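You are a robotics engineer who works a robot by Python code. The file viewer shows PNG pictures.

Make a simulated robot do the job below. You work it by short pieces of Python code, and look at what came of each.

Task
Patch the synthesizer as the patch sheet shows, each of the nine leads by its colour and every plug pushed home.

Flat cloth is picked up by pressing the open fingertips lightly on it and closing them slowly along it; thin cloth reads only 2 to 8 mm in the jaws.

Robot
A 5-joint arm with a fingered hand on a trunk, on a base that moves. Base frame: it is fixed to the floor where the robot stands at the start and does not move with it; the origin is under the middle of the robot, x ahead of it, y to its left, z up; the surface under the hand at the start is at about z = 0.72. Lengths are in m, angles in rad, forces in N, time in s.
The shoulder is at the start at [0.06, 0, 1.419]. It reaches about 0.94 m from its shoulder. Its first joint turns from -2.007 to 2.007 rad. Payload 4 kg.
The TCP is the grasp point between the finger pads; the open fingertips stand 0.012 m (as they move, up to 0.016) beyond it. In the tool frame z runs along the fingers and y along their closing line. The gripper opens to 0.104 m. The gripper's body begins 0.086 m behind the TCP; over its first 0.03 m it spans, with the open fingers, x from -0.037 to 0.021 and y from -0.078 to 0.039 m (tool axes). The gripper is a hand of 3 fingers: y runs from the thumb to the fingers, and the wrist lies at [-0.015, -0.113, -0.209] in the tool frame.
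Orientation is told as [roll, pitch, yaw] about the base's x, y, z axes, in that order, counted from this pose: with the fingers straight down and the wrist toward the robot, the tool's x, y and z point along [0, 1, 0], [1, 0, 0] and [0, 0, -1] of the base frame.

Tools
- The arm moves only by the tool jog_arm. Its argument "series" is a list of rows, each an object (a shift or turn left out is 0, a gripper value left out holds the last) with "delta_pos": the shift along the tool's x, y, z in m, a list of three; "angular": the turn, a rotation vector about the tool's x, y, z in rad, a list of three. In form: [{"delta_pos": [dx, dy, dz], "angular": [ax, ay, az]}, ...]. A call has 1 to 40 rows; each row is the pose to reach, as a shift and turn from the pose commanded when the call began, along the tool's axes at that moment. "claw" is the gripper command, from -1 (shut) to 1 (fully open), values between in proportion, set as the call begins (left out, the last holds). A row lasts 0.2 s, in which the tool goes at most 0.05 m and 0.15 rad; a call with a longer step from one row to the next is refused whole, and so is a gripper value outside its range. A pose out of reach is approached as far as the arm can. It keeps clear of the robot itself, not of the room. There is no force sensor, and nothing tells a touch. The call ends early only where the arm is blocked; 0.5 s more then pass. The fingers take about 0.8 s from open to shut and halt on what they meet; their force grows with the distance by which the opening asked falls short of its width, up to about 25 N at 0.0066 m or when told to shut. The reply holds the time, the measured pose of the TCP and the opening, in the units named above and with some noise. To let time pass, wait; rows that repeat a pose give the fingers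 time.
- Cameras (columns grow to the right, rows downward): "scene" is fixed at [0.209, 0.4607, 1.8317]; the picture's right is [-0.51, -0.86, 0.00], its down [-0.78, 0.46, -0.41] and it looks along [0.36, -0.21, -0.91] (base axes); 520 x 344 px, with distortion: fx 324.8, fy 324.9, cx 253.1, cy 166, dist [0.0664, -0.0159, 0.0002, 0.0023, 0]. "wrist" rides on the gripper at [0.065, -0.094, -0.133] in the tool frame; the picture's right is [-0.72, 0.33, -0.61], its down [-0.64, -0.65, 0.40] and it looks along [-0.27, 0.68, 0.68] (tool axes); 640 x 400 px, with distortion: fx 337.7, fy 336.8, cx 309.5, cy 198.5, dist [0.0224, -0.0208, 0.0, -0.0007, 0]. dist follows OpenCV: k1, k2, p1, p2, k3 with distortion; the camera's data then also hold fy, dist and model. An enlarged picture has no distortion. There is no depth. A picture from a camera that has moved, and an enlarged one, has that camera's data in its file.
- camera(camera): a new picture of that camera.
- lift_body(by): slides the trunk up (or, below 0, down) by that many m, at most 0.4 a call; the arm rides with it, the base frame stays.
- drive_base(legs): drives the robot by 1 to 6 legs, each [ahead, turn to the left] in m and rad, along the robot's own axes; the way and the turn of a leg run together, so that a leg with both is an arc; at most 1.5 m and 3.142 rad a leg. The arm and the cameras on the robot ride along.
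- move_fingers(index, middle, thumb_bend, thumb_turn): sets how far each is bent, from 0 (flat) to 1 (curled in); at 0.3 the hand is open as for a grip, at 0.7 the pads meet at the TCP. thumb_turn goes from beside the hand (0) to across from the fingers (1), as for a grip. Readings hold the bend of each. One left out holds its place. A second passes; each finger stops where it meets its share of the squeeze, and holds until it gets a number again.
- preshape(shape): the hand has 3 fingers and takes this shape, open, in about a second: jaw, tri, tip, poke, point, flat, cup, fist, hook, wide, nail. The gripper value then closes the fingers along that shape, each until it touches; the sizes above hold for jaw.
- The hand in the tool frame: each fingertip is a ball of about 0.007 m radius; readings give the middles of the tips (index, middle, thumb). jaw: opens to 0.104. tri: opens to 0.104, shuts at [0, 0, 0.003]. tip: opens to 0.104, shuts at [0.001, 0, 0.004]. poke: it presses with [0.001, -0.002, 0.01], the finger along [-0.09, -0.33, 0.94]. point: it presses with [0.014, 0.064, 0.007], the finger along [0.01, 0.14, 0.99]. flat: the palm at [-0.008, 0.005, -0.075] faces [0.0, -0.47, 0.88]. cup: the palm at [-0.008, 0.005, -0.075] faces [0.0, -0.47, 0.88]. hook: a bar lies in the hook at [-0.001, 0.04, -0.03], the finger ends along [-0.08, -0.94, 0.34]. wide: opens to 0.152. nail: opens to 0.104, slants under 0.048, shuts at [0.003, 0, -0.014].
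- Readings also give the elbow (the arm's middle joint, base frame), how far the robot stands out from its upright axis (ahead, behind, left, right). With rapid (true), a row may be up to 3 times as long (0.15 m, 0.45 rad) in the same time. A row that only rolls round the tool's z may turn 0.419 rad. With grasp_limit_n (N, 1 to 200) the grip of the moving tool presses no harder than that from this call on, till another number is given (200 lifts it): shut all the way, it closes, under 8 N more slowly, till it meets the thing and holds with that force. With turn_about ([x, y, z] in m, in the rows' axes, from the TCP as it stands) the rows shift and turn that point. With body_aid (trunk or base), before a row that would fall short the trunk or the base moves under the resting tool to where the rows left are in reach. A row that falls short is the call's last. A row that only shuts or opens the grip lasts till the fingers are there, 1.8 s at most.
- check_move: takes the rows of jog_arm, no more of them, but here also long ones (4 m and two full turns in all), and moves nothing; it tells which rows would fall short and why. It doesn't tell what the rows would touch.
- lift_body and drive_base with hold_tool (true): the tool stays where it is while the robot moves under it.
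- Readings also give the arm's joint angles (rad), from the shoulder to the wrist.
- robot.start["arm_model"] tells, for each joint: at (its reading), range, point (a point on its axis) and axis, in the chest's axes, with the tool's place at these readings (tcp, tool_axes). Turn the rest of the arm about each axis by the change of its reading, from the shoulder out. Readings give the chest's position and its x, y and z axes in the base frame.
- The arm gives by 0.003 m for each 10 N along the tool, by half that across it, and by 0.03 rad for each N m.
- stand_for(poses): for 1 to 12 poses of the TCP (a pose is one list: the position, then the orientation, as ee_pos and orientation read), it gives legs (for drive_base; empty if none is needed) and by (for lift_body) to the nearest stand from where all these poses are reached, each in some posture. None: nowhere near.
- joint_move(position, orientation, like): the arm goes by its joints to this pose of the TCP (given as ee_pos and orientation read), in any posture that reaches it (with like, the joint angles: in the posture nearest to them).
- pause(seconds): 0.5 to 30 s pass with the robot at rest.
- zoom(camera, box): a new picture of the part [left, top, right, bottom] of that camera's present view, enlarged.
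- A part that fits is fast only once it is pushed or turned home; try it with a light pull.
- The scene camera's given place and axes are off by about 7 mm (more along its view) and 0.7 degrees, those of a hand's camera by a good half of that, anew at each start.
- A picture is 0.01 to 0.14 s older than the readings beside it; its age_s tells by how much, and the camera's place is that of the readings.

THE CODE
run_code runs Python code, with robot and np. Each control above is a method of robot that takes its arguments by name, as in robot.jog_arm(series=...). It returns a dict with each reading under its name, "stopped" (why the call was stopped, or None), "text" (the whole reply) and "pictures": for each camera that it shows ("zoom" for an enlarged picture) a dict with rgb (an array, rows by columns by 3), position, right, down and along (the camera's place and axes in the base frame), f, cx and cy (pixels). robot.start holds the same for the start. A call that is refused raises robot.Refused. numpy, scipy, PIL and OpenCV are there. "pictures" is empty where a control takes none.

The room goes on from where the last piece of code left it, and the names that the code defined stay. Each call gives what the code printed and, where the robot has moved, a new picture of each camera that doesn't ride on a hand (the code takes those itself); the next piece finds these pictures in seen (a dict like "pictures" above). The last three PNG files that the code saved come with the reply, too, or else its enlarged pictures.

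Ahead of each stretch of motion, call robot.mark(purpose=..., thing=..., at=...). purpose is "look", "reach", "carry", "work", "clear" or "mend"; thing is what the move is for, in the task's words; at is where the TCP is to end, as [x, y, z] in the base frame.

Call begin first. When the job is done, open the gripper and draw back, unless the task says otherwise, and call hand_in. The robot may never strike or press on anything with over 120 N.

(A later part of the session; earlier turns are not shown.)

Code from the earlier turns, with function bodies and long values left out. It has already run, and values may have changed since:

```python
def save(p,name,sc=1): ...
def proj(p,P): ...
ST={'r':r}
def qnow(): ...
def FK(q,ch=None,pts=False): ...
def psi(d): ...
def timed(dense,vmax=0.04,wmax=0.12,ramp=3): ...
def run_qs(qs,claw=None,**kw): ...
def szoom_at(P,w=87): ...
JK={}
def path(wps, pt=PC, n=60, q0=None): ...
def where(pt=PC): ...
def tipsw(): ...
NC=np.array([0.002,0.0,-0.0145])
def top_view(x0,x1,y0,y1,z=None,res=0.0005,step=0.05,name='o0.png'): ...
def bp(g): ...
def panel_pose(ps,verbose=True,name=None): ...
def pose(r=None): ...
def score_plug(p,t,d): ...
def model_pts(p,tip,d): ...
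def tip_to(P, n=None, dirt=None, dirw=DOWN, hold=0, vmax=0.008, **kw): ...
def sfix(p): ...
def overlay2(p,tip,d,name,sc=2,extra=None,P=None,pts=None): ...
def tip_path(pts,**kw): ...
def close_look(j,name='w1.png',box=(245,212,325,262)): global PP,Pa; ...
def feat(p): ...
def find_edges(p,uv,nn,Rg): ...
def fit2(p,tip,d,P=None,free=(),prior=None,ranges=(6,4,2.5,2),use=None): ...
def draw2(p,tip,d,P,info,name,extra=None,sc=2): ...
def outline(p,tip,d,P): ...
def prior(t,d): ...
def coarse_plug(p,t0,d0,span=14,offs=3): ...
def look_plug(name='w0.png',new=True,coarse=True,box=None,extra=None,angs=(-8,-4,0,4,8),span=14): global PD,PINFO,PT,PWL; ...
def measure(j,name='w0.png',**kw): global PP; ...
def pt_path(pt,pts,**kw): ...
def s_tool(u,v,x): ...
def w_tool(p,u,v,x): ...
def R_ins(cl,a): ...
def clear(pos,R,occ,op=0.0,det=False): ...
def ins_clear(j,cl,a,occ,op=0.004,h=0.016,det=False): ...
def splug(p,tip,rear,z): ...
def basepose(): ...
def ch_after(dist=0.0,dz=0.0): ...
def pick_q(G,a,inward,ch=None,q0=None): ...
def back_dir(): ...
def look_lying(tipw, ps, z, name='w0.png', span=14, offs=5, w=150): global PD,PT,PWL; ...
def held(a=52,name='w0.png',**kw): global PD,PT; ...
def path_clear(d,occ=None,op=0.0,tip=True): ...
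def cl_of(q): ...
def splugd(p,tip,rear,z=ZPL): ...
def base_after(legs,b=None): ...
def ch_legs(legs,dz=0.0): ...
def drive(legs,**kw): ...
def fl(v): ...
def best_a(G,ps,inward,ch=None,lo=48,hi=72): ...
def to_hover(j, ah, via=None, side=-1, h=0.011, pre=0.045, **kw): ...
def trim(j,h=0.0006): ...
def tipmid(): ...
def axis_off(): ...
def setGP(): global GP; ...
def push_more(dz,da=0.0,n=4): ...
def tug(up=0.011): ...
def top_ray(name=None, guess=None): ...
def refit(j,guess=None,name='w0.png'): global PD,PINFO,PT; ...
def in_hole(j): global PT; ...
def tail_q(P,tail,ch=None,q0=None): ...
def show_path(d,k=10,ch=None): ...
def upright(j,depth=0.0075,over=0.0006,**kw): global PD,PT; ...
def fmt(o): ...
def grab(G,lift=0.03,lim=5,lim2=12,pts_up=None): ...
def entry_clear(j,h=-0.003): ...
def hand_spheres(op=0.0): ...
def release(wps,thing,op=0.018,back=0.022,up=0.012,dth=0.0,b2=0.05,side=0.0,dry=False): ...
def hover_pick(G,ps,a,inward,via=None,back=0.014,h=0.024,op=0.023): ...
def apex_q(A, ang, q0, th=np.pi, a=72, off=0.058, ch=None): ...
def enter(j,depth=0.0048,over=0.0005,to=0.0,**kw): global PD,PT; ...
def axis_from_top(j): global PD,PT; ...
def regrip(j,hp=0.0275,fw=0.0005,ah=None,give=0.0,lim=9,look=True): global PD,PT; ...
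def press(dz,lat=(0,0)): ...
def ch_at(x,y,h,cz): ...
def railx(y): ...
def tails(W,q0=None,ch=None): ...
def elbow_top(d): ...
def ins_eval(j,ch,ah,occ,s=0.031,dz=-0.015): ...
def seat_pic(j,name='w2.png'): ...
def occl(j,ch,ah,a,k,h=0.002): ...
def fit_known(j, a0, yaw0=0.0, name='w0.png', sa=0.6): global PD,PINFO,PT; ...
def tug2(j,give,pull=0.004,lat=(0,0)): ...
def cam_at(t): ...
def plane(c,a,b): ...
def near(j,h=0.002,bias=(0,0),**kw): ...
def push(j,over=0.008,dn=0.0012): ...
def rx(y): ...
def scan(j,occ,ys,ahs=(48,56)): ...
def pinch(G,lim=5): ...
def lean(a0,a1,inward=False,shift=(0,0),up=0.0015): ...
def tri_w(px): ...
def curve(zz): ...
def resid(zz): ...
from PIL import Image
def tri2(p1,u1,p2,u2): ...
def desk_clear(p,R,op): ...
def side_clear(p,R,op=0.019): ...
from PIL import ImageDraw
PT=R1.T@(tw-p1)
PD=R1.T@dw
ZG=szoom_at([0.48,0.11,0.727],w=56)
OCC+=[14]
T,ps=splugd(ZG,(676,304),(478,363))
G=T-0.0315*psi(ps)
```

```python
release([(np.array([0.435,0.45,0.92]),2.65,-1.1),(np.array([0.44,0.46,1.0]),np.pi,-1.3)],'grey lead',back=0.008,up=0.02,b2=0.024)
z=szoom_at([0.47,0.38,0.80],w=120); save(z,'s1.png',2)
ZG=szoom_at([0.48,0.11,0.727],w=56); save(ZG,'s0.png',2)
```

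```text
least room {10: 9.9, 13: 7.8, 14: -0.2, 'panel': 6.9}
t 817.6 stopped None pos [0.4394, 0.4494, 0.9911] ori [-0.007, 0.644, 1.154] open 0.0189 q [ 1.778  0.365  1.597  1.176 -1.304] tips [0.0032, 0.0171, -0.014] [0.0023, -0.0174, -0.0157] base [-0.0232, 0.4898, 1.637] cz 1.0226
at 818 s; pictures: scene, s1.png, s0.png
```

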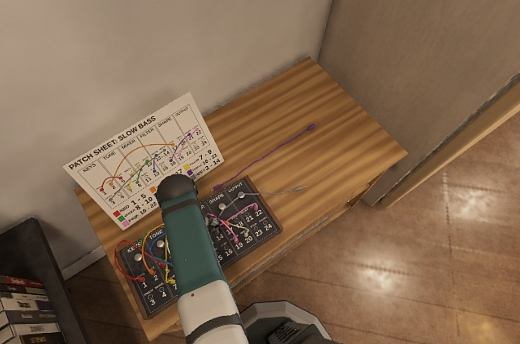

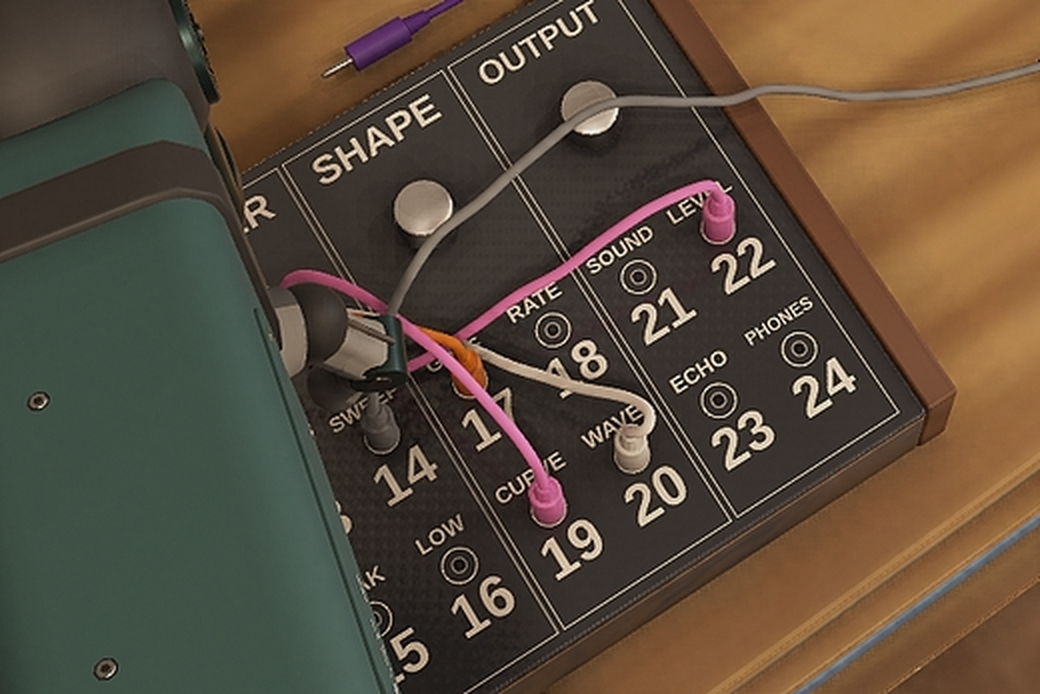

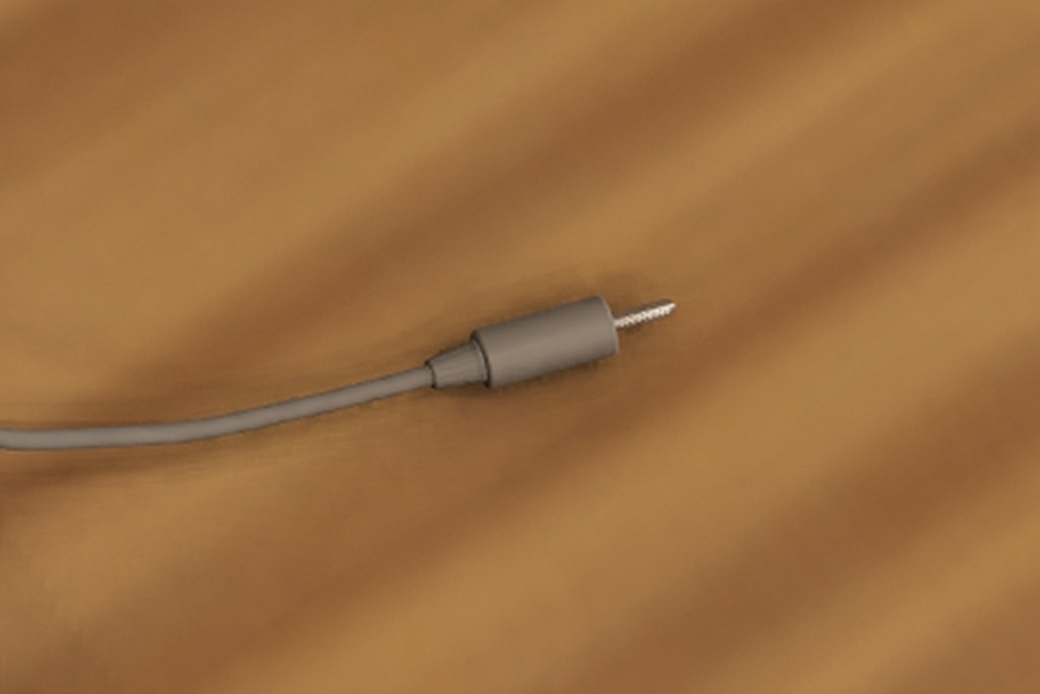

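```python
robot.mark(purpose='reach',thing='grey lead, second plug',at=fl(G))
drive([[-0.575,-0.05]])
for a in (54,57,60): 
    q,e,p_=pick_q(G,a,True); print(a,np.round(q,2),e,p_)
z=szoom_at([0.49,0.42,0.82],w=90); save(z,'s1.png',2)
hover_pick(G,ps,57,True,via=[(np.array([0.47,0.05,0.90]),3.55,-1.95)],back=0.012,op=0.019)
r_=look_lying(T,ps,0.727)
```

```text
t 820.9 stopped None pos [0.4558, -0.1525, 0.9896] ori [-0.004, 0.644, 1.095] open 0.0189 q [ 1.778  0.365  1.597  1.176 -1.302] tips [0.0032, 0.0171, -0.014] [0.0023, -0.0174, -0.0157] base [-0.0036, -0.0856, 1.574] cz 1.0221
54 [ 1.23  1.48  0.61  1.93 -2.26] 7.866485240981547e-11 -108.56425861186084
57 [ 1.23  1.42  0.7   1.86 -2.32] 6.354470566519205e-13 -106.49862832764649
60 [ 1.24  1.38  0.78  1.79 -2.38] 1.3322676295501878e-14 -104.2508093821384
least clearance (np.float64(0.0658), 'panel', 58) lowest tip -0.0337
hand psi -105.4
t 825.0 stopped None pos [0.4793, 0.1161, 0.7373] ori [0.577, 0.004, 2.875] open 0.0189 q [ 1.215  1.395  0.686  1.895 -2.316] tips [0.0032, 0.0171, -0.014] [0.0023, -0.0174, -0.0157] base [-0.0036, -0.0854, 1.576] cz 1.0221
tip [ 0.0248 -0.0023  0.028 ] a 53.8 yaw 0.8 tau -15.1 rb 5.99 [37, 14, 14, 0, 0, 10, 0, 3] alts [(58, -13.4, -1.0), (57, -15.5, -0.1), (57, -15.8, -0.1), (56, -15.3, -0.1), (56, -15.3, -0.1)]
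free fit: centre [0.4795 0.1066 0.7289] psi -106.0 pitch -3.2 | on plane [0.4784 0.1066 0.727 ] psi -104.2
at 825 s; pictures: scene, s1.png, w0.png
```

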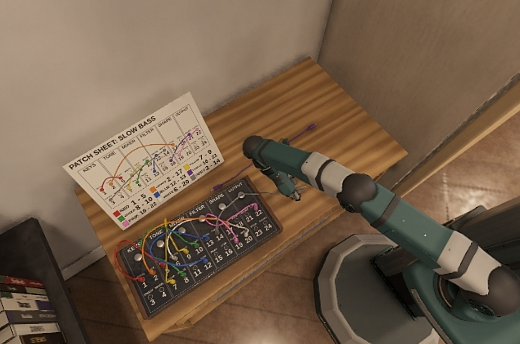

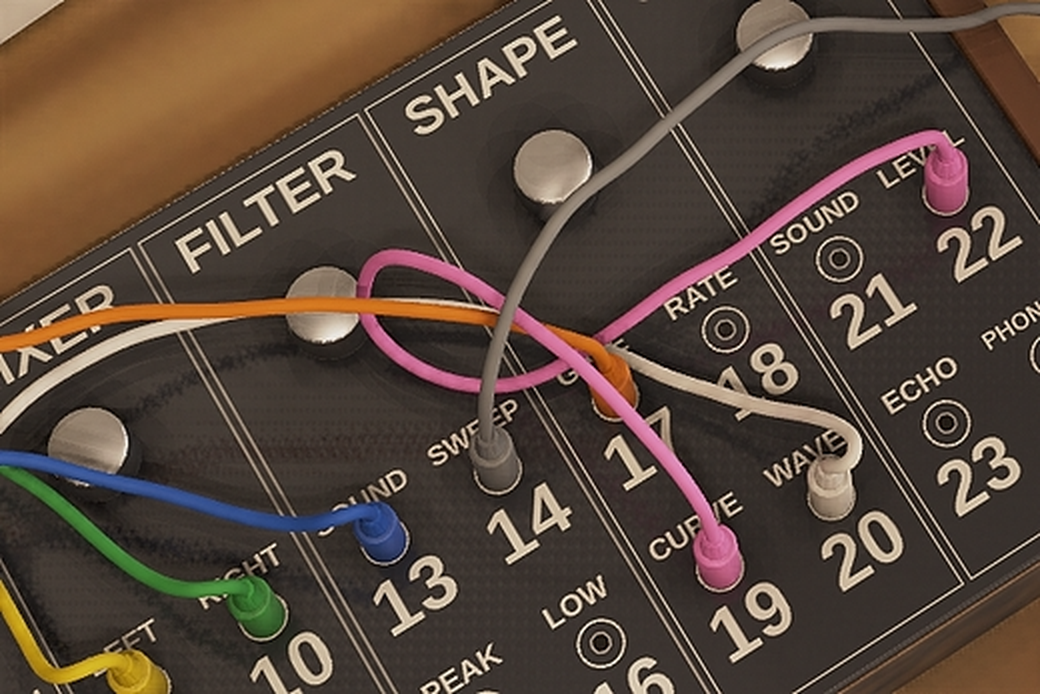

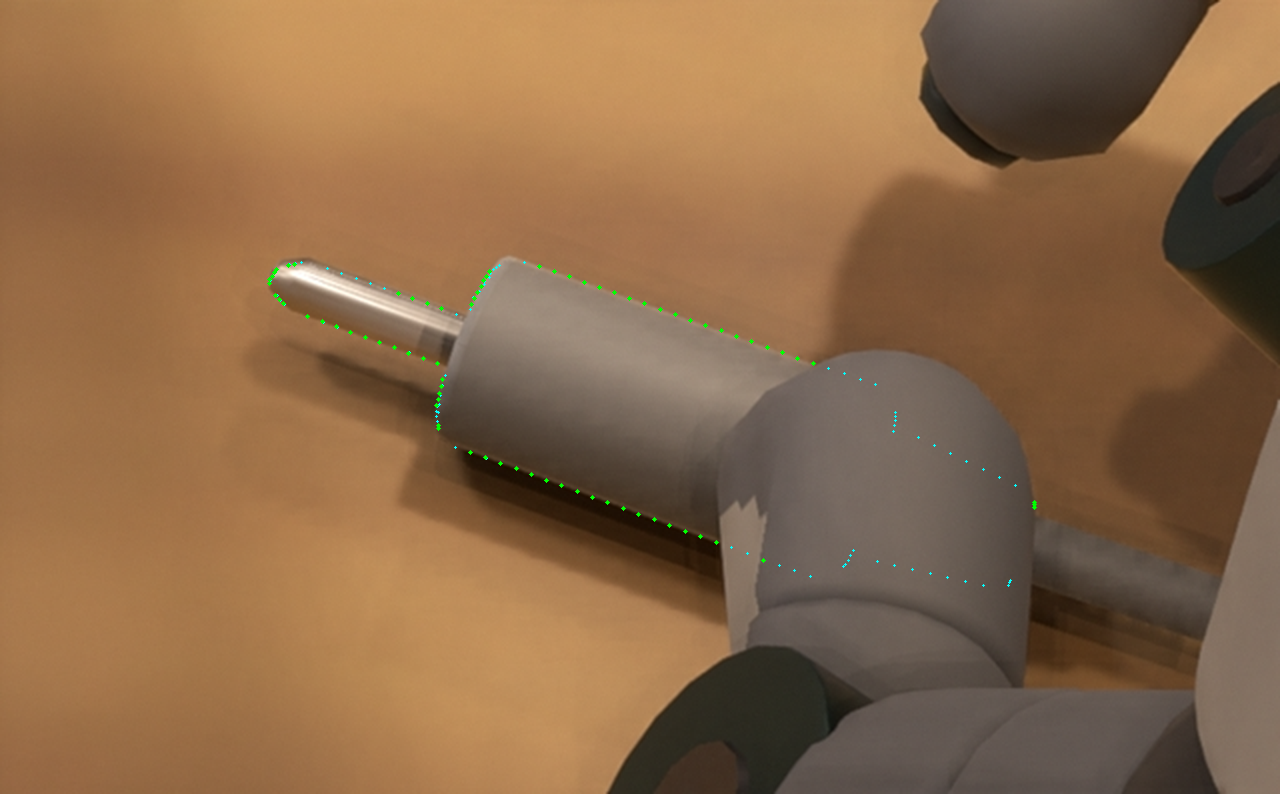

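```python
G=r_[0]-0.032*psi(r_[1])+psi(r_[1]-90)*0.0012; G[2]=0.7266
pinch(G)
held(a=56,name='w1.png'); o_=axis_off(); print(o_)
if ST['r']['opening']>0.005 and np.linalg.norm(o_[1])<0.0026:
    robot.mark(purpose='carry',thing='grey lead, second plug, to jack 3',at=fl(JK[3]+[0,0,0.045]))
    p0=where(NC); q0=qnow()
    d=path([(p0+[0,0.001,0.03],q0[1:4].sum()-0.02,q0[4]),(np.array([0.475,0.135,0.86]),3.65,-2.1),(np.array([0.468,0.19,0.97]),3.05,-1.55),(np.array([0.462,0.245,1.015]),2.55,-1.2)],pt=NC)
    run_qs(timed(d),grasp_limit_n=9)
    drive([[0.36,0.07]])
    held(a=58,span=24); print(axis_off(),where(NC))
```

```text
t 826.1 stopped None pos [0.4784, 0.1073, 0.7142] ori [0.575, 0.0, 2.859] open 0.0189 q [ 1.234  1.429  0.686  1.864 -2.318] tips [0.0031, 0.0164, -0.0141] [0.0031, -0.017, -0.0147] base [-0.0036, -0.0854, 1.576] cz 1.0222
down at [0.4801 0.1133 0.7275]
t 826.9 stopped None pos [0.4783, 0.1073, 0.7143] ori [0.575, 0.0, 2.859] open 0.0092 q [ 1.234  1.429  0.686  1.864 -2.318] tips [0.0029, 0.0098, -0.0126] [0.0032, -0.0125, -0.0148] base [-0.0036, -0.0854, 1.576] cz 1.0221
tip [ 0.0287 -0.0015  0.0025] a 57.0 yaw 0.3 tau -9.8 rb 6.02 [32, 17, 11, 0, 9, 7, 13, 0] alts [(61, -8.5, -0.7), (61, -10.5, 0.4), (61, -10.5, 0.4), (61, -10.6, 0.5), (60, -10.6, 0.5)]
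pinch to tip 31.7 mm, axis off the pinch [ 0.2  0.4 -0.3]
(np.float64(0.030354692749228654), array([ 0.00023137, -0.00026666, -0.00035384]))
t 831.0 stopped None pos [0.4702, 0.2402, 1.0048] ori [-0.585, 0.343, 1.473] open 0.0068 q [ 1.012  0.195  1.861  0.494 -1.199] tips [0.0029, 0.0098, -0.0126] [0.0032, -0.0125, -0.0148] base [-0.0036, -0.0854, 1.576] cz 1.0221
t 833.3 stopped None pos [0.4329, 0.6201, 1.0056] ori [-0.584, 0.343, 1.545] open 0.0061 q [ 1.014  0.197  1.861  0.494 -1.199] tips [0.0039, 0.0086, -0.0136] [0.0032, -0.0125, -0.0148] base [-0.0171, 0.2604, 1.653] cz 1.0218
tip [ 0.0299 -0.003   0.0017] a 62.1 yaw -1.3 tau -4.9 rb 6.02 [26, 19, 20, 0, 9, 5, 14, 0] alts [(58, -5.0, -0.0), (58, -5.0, -0.0), (58, -4.9, -0.0), (57, -4.8, -0.0), (41, -14.8, 6.9)]
pinch to tip 32.3 mm, axis off the pinch [-0.6 -0.3  1.1]
(np.float64(0.03078055951829171), array([-0.00082916, -0.00034102,  0.0015509 ])) [0.42333526 0.62404549 1.01595369]
at 834 s; pictures: scene, w1.png, w0.png
```

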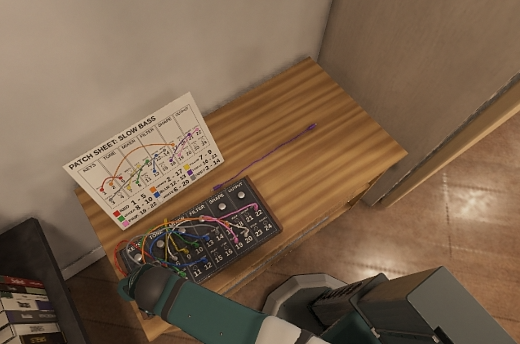

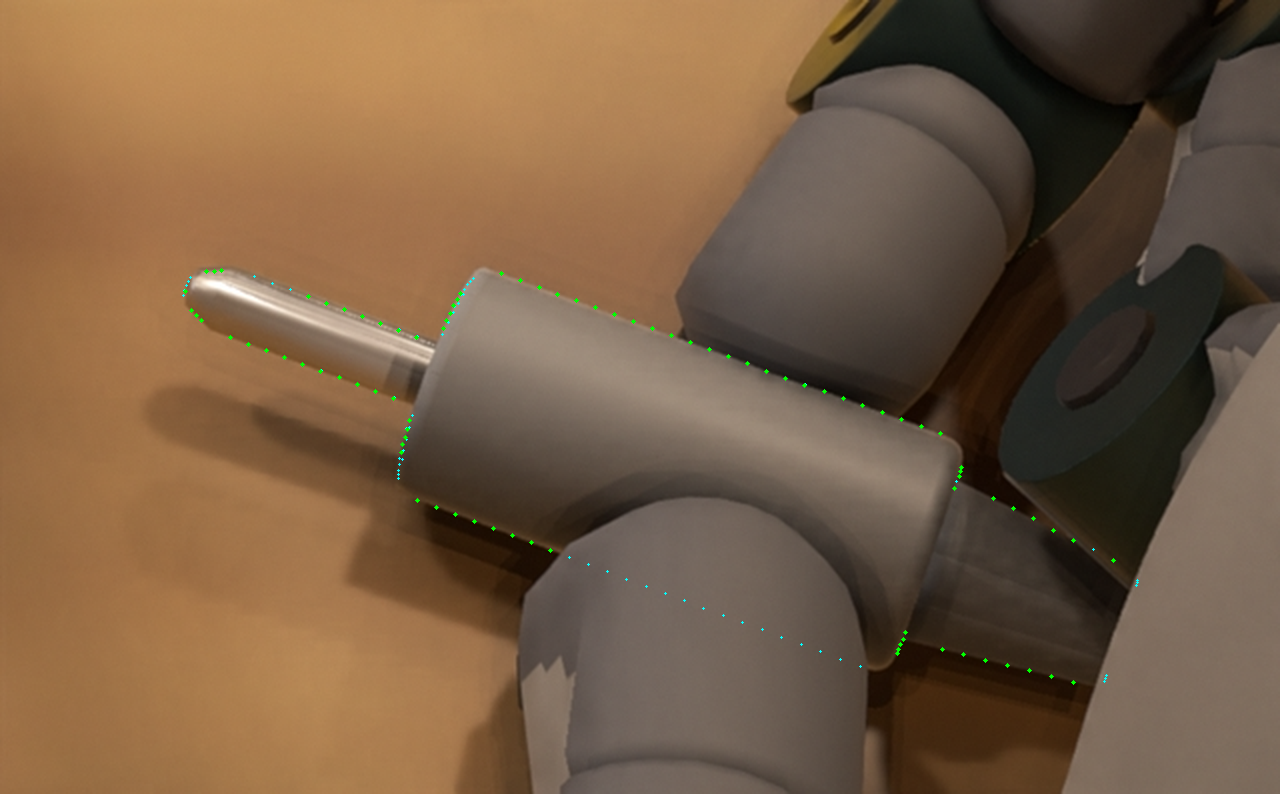

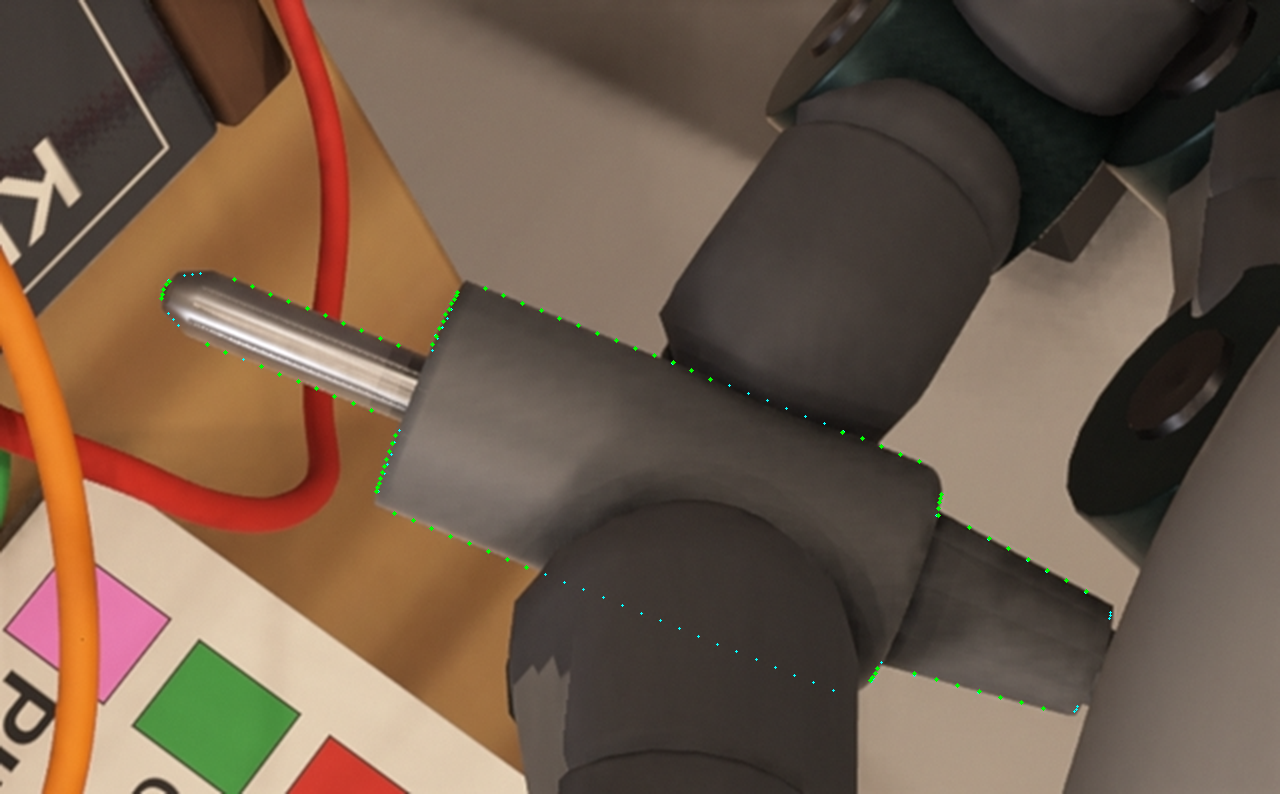

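```python
e=to_hover(3,62,via=[(np.array([0.413,0.68,0.94]),2.25,-1.22)],side=0.2)
print(axis_off())
z=szoom_at([0.46,0.57,0.85],w=130); save(z,'s1.png',2)
```

```text
least clearance (np.float64(0.0332), 7, 59) lowest tip 0.0110
cl 92.7
t 836.5 stopped None pos [0.4259, 0.6975, 0.8201] ori [-1.08, 0.001, 1.613] open 0.0056 q [ 0.895  0.677  2.19  -0.909 -1.262] tips [0.0046, 0.0092, -0.0125] [0.0032, -0.012, -0.0148] base [-0.017, 0.2601, 1.652] cz 1.0218
panel: n 88 in 88 med 0.08 dx [ 2.7  1.5  1.2 -1.7 -0.1 -2. ] sd [0.11 0.05 0.04 0.56 0.49 0.84]
tip [ 0.0304 -0.0037  0.001 ] a 65.0 yaw -3.8 tau -1.3 rb 5.91 [24, 17, 20, 0, 7, 6, 14, 0] alts [(63, -1.4, -0.1), (63, -1.8, 0.1), (62, -1.8, 0.1), (62, -1.7, 0.1), (56, -3.7, 1.6)]
tip - jack [ 2.36  1.31 12.05] axis [-0.052 -0.072 -0.996] tilt 5.1
(np.float64(0.03029902728887582), array([-0.00086431, -0.00024492,  0.00181155]))
at 837 s; pictures: scene, w0.png, s1.png
```

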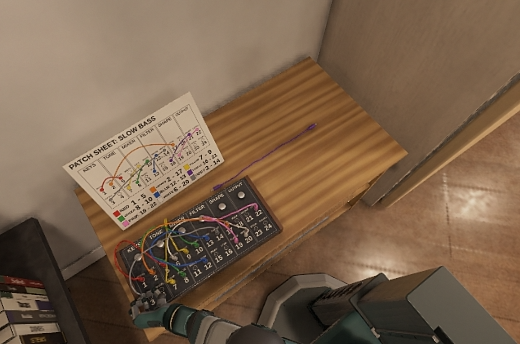

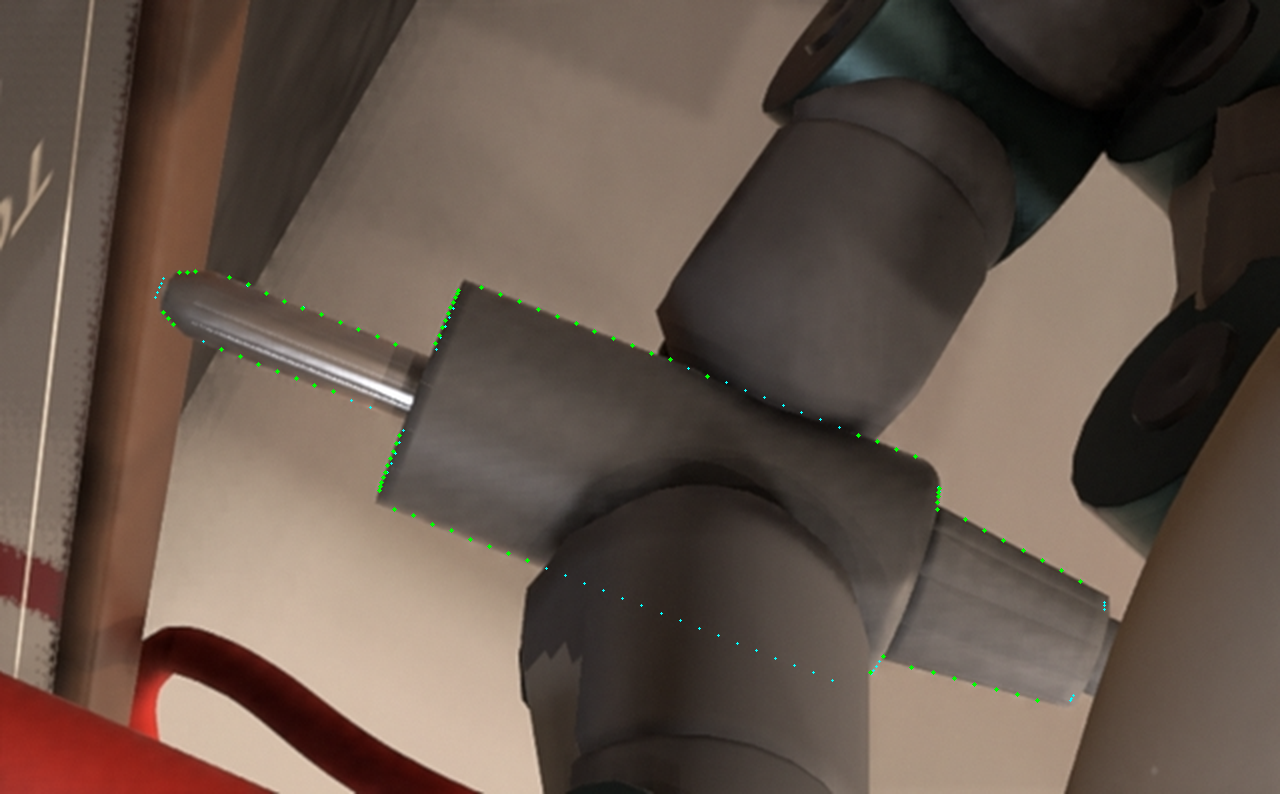

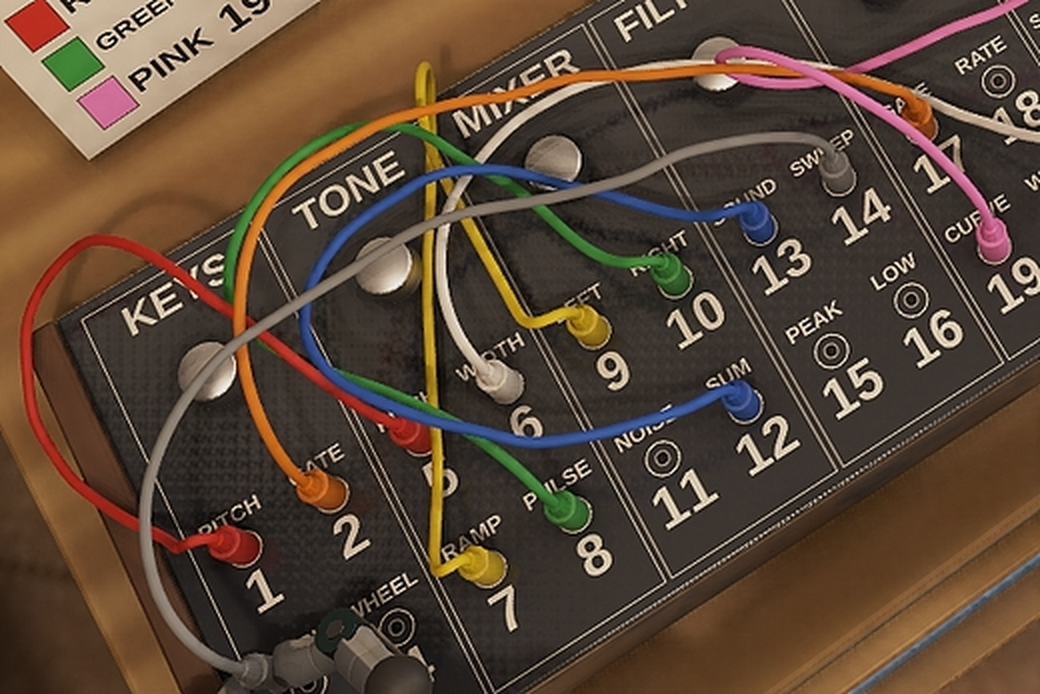

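```python
e=near(3)
def scene_tip(j,name='s0.png'):
    zs=sfix(szoom_at(JK[j]+[0,0,0.01],w=30))
    im=Image.fromarray(zs['rgb']).resize((1040,688),Image.BICUBIC); im=Image.fromarray(np.clip((np.array(im)/255.)**0.6*255,0,255).astype(np.uint8)); dr=ImageDraw.Draw(im)
    for P,c in ((where(PT),'lime'),(JK[j],'magenta'),(where(PT-0.0395*PD),'cyan')):
        u,v=(proj(zs,P)[0]+.5)*2-.5; dr.ellipse([u-2,v-2,u+2,v+2],fill=c)
    im.save(name)
scene_tip(3)
```

```text
t 837.4 stopped None pos [0.4221, 0.6946, 0.8104] ori [-1.079, 0.002, 1.614] open 0.0056 q [ 0.894  0.703  2.19  -0.935 -1.26 ] tips [0.0046, 0.0092, -0.0125] [0.0032, -0.012, -0.0148] base [-0.017, 0.2602, 1.652] cz 1.0218
panel: n 41 in 41 med 0.06 dx [ 2.6  1.6  3.2 -2.4 -0.1 -1.4] sd [0.28 0.13 0.07 1.   0.91 1.73]
tip [ 0.0302 -0.0035  0.0013] a 64.3 yaw -3.4 tau -2.2 rb 5.93 [25, 18, 20, 0, 6, 4, 14, 1] alts [(63, -2.4, 0.2), (63, -2.3, 0.3), (63, -2.2, 0.2), (61, 2.2, -1.7), (61, 1.6, -1.5)]
tip - jack [ 0.23 -0.06  2.41] axis [-0.04  -0.064 -0.997] tilt 4.3
(np.float64(0.03027757192750241), array([-0.00088732, -0.00026274,  0.00180439]))
at 837 s; pictures: scene, w0.png, s0.png
```

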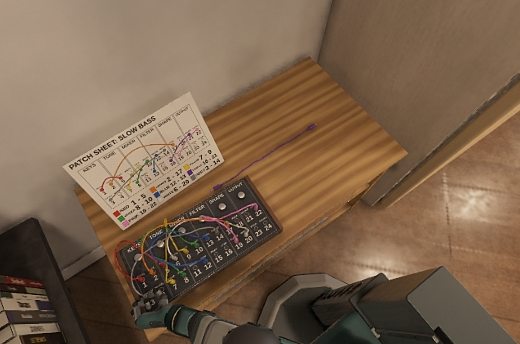

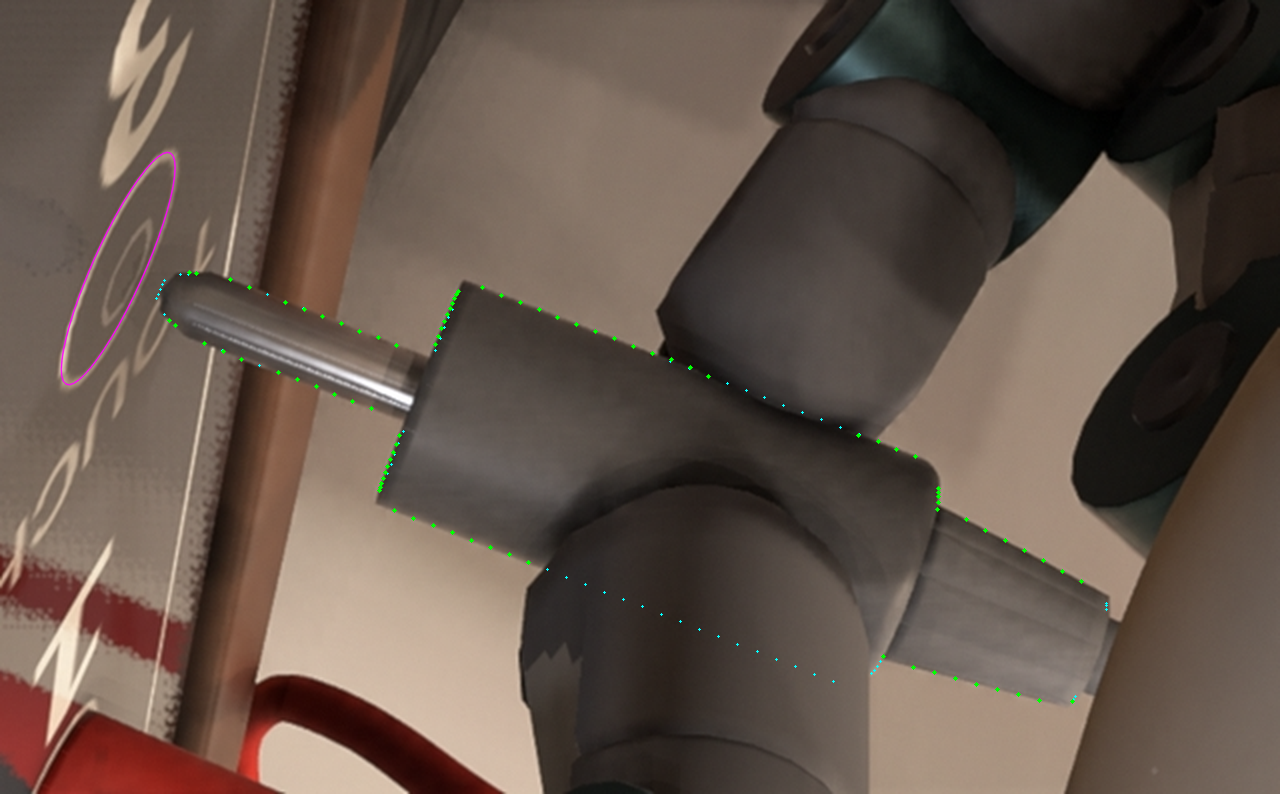

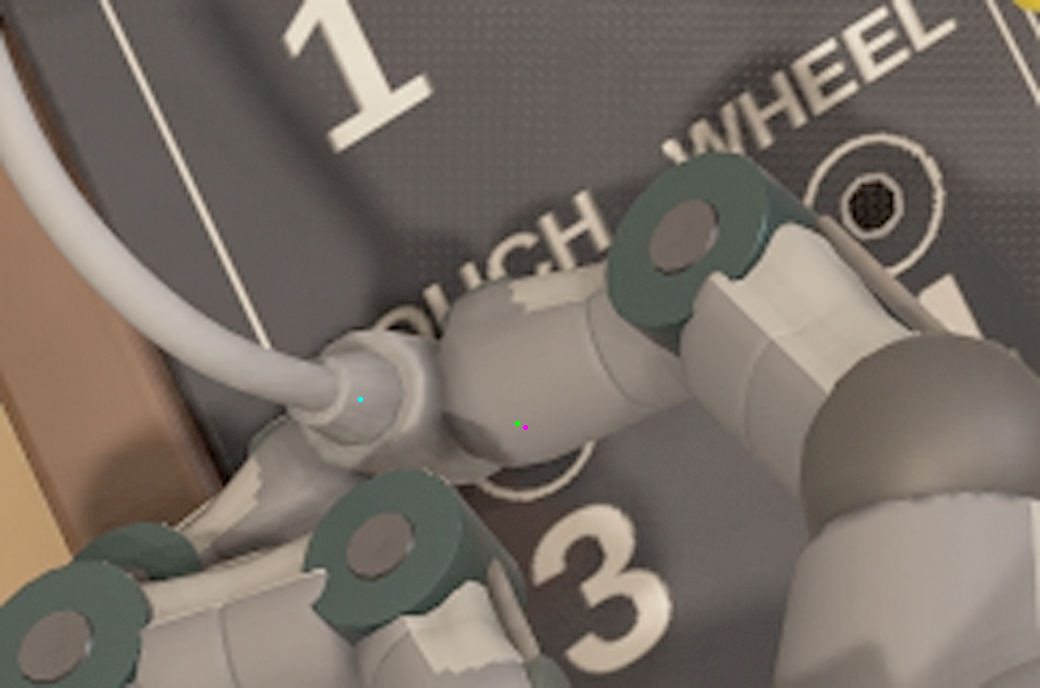

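```python
robot.mark(purpose='work',thing='grey plug into jack 3',at=fl(JK[3]+[0.01,0,0.01]))
e=enter(3,depth=0.0052); entry_clear(3)
```

```text
t 838.5 stopped None pos [0.4208, 0.694, 0.8027] ori [-1.079, 0.002, 1.614] open 0.0058 q [ 0.894  0.723  2.192 -0.956 -1.26 ] tips [0.0046, 0.0092, -0.0125] [0.0032, -0.012, -0.0148] base [-0.017, 0.2602, 1.652] cz 1.0218
panel: n 27 in 27 med 0.08 dx [ 2.4  1.7  1.5 -3.6 -0.8 -1.7] sd [0.38 0.18 0.08 1.39 1.17 2.48]
tip [ 0.0287 -0.0022  0.0023] a 61.2 yaw -1.0 tau -5.6 rb 5.92 [25, 17, 20, 0, 6, 0, 14, 6] alts [(64, -5.7, 0.1), (64, -5.7, 0.1), (64, -5.7, 0.0), (64, -5.7, 0.0), (64, -5.7, 0.1)]
tip - jack [-0.18 -0.19 -3.43] axis [ 0.013 -0.018 -1.   ] tilt 1.3
pinch-jack [-0.5  0.4 25.9] (np.float64(0.029456090317906913), array([-0.00096139, -0.00029405,  0.0017359 ]))
at entry {'panel': 19.9}
seated {'panel': 5.9}
at 838 s; pictures: scene, w0.png
```

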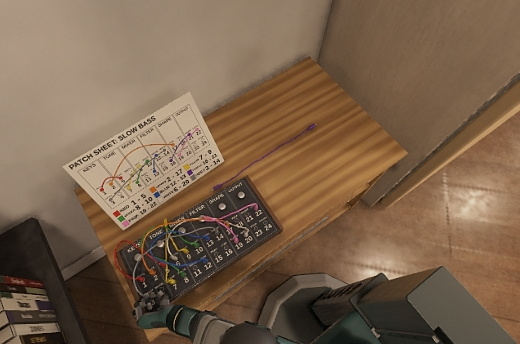

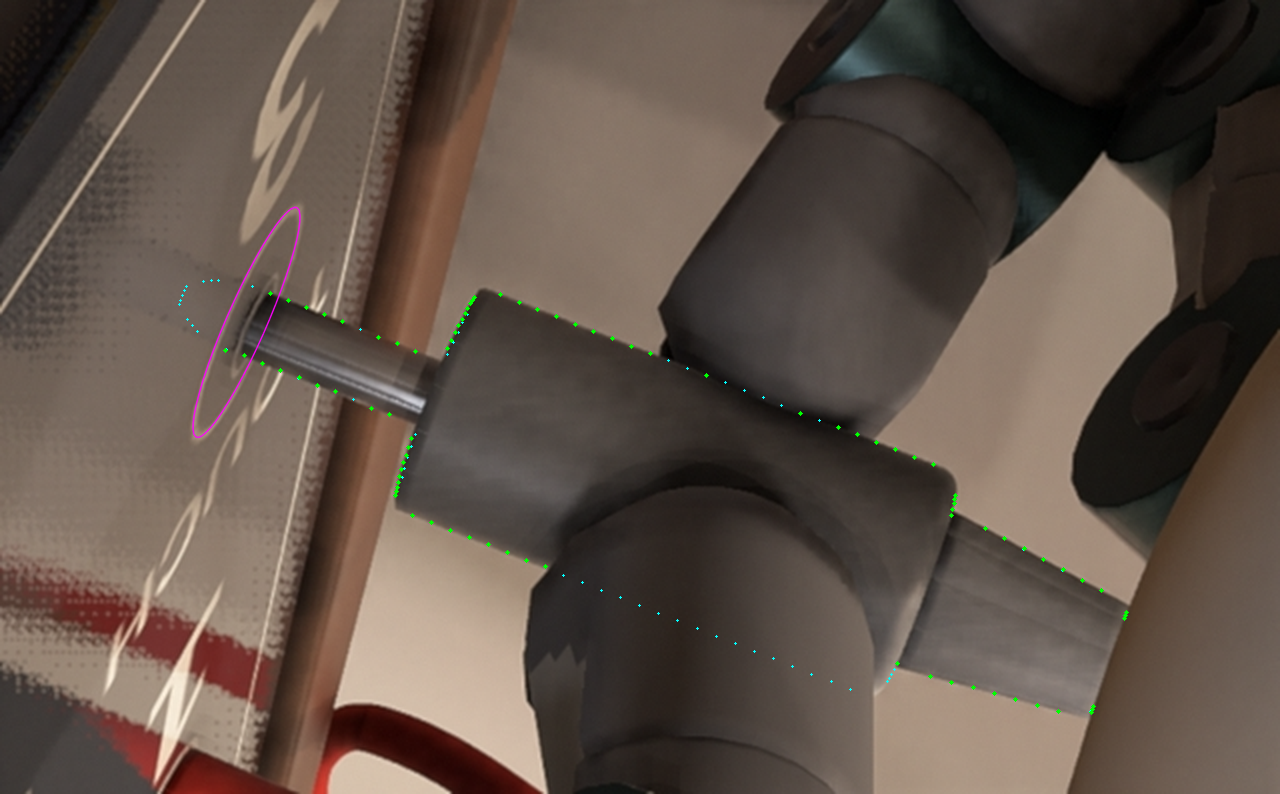

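```python
push(3,over=0.011)
print(fmt(clear(*pose(),OCC,0,True)))
```

```text
fit off by [-0.2 -0.2] (np.float64(0.029455632744566793), array([-0.00105619, -0.00014213,  0.0019136 ]))
t 840.3 stopped None pos [0.4214, 0.693, 0.7885] ori [-1.085, -0.007, 1.612] open 0.0053 q [ 0.895  0.775  2.173 -0.998 -1.258] tips [0.0033, 0.0088, -0.0136] [-0.0001, -0.0115, -0.0162] base [-0.017, 0.2601, 1.652] cz 1.0228
pinch height 11.8 give 7.4
{'panel': 3.2}
at 840 s; pictures: scene, w2.png
```

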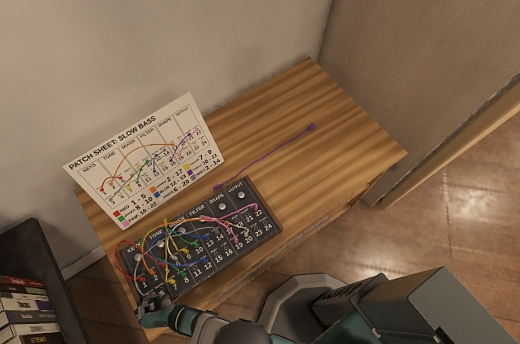

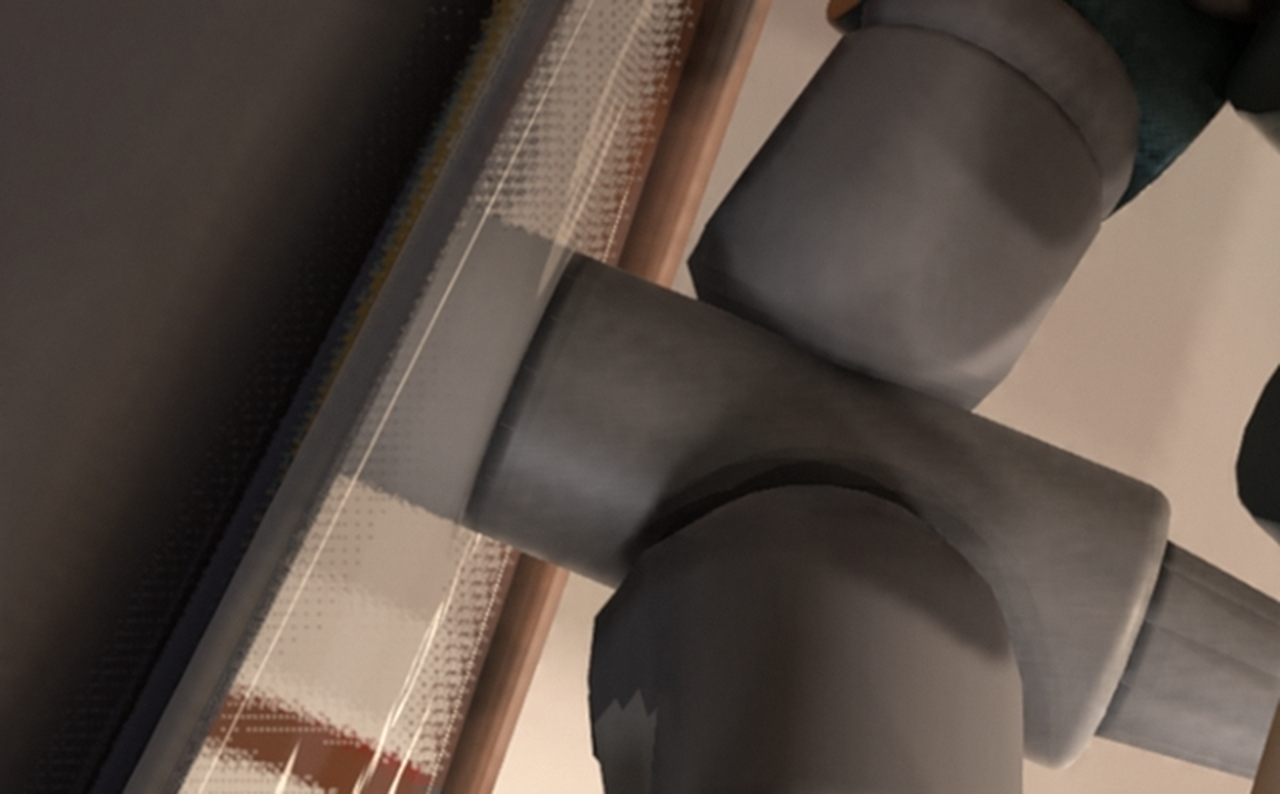

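```python
tug2(3,0.0074)
im=top_view(0.34,0.80,-0.34,0.44,res=0.0006)
ZR=szoom_at([0.667,-0.09,0.727],w=50); save(ZR,'s0.png',2)
```

```text
t 841.6 stopped None pos [0.4213, 0.6927, 0.7915] ori [-1.077, 0.003, 1.613] open 0.0058 q [ 0.895  0.756  2.185 -0.983 -1.262] tips [0.0028, 0.0095, -0.0129] [0.0015, -0.0119, -0.0167] base [-0.017, 0.2602, 1.652] cz 1.0227
rose 3.1 mm
at 842 s; pictures: scene, w2.png, o0.png, s0.png
```

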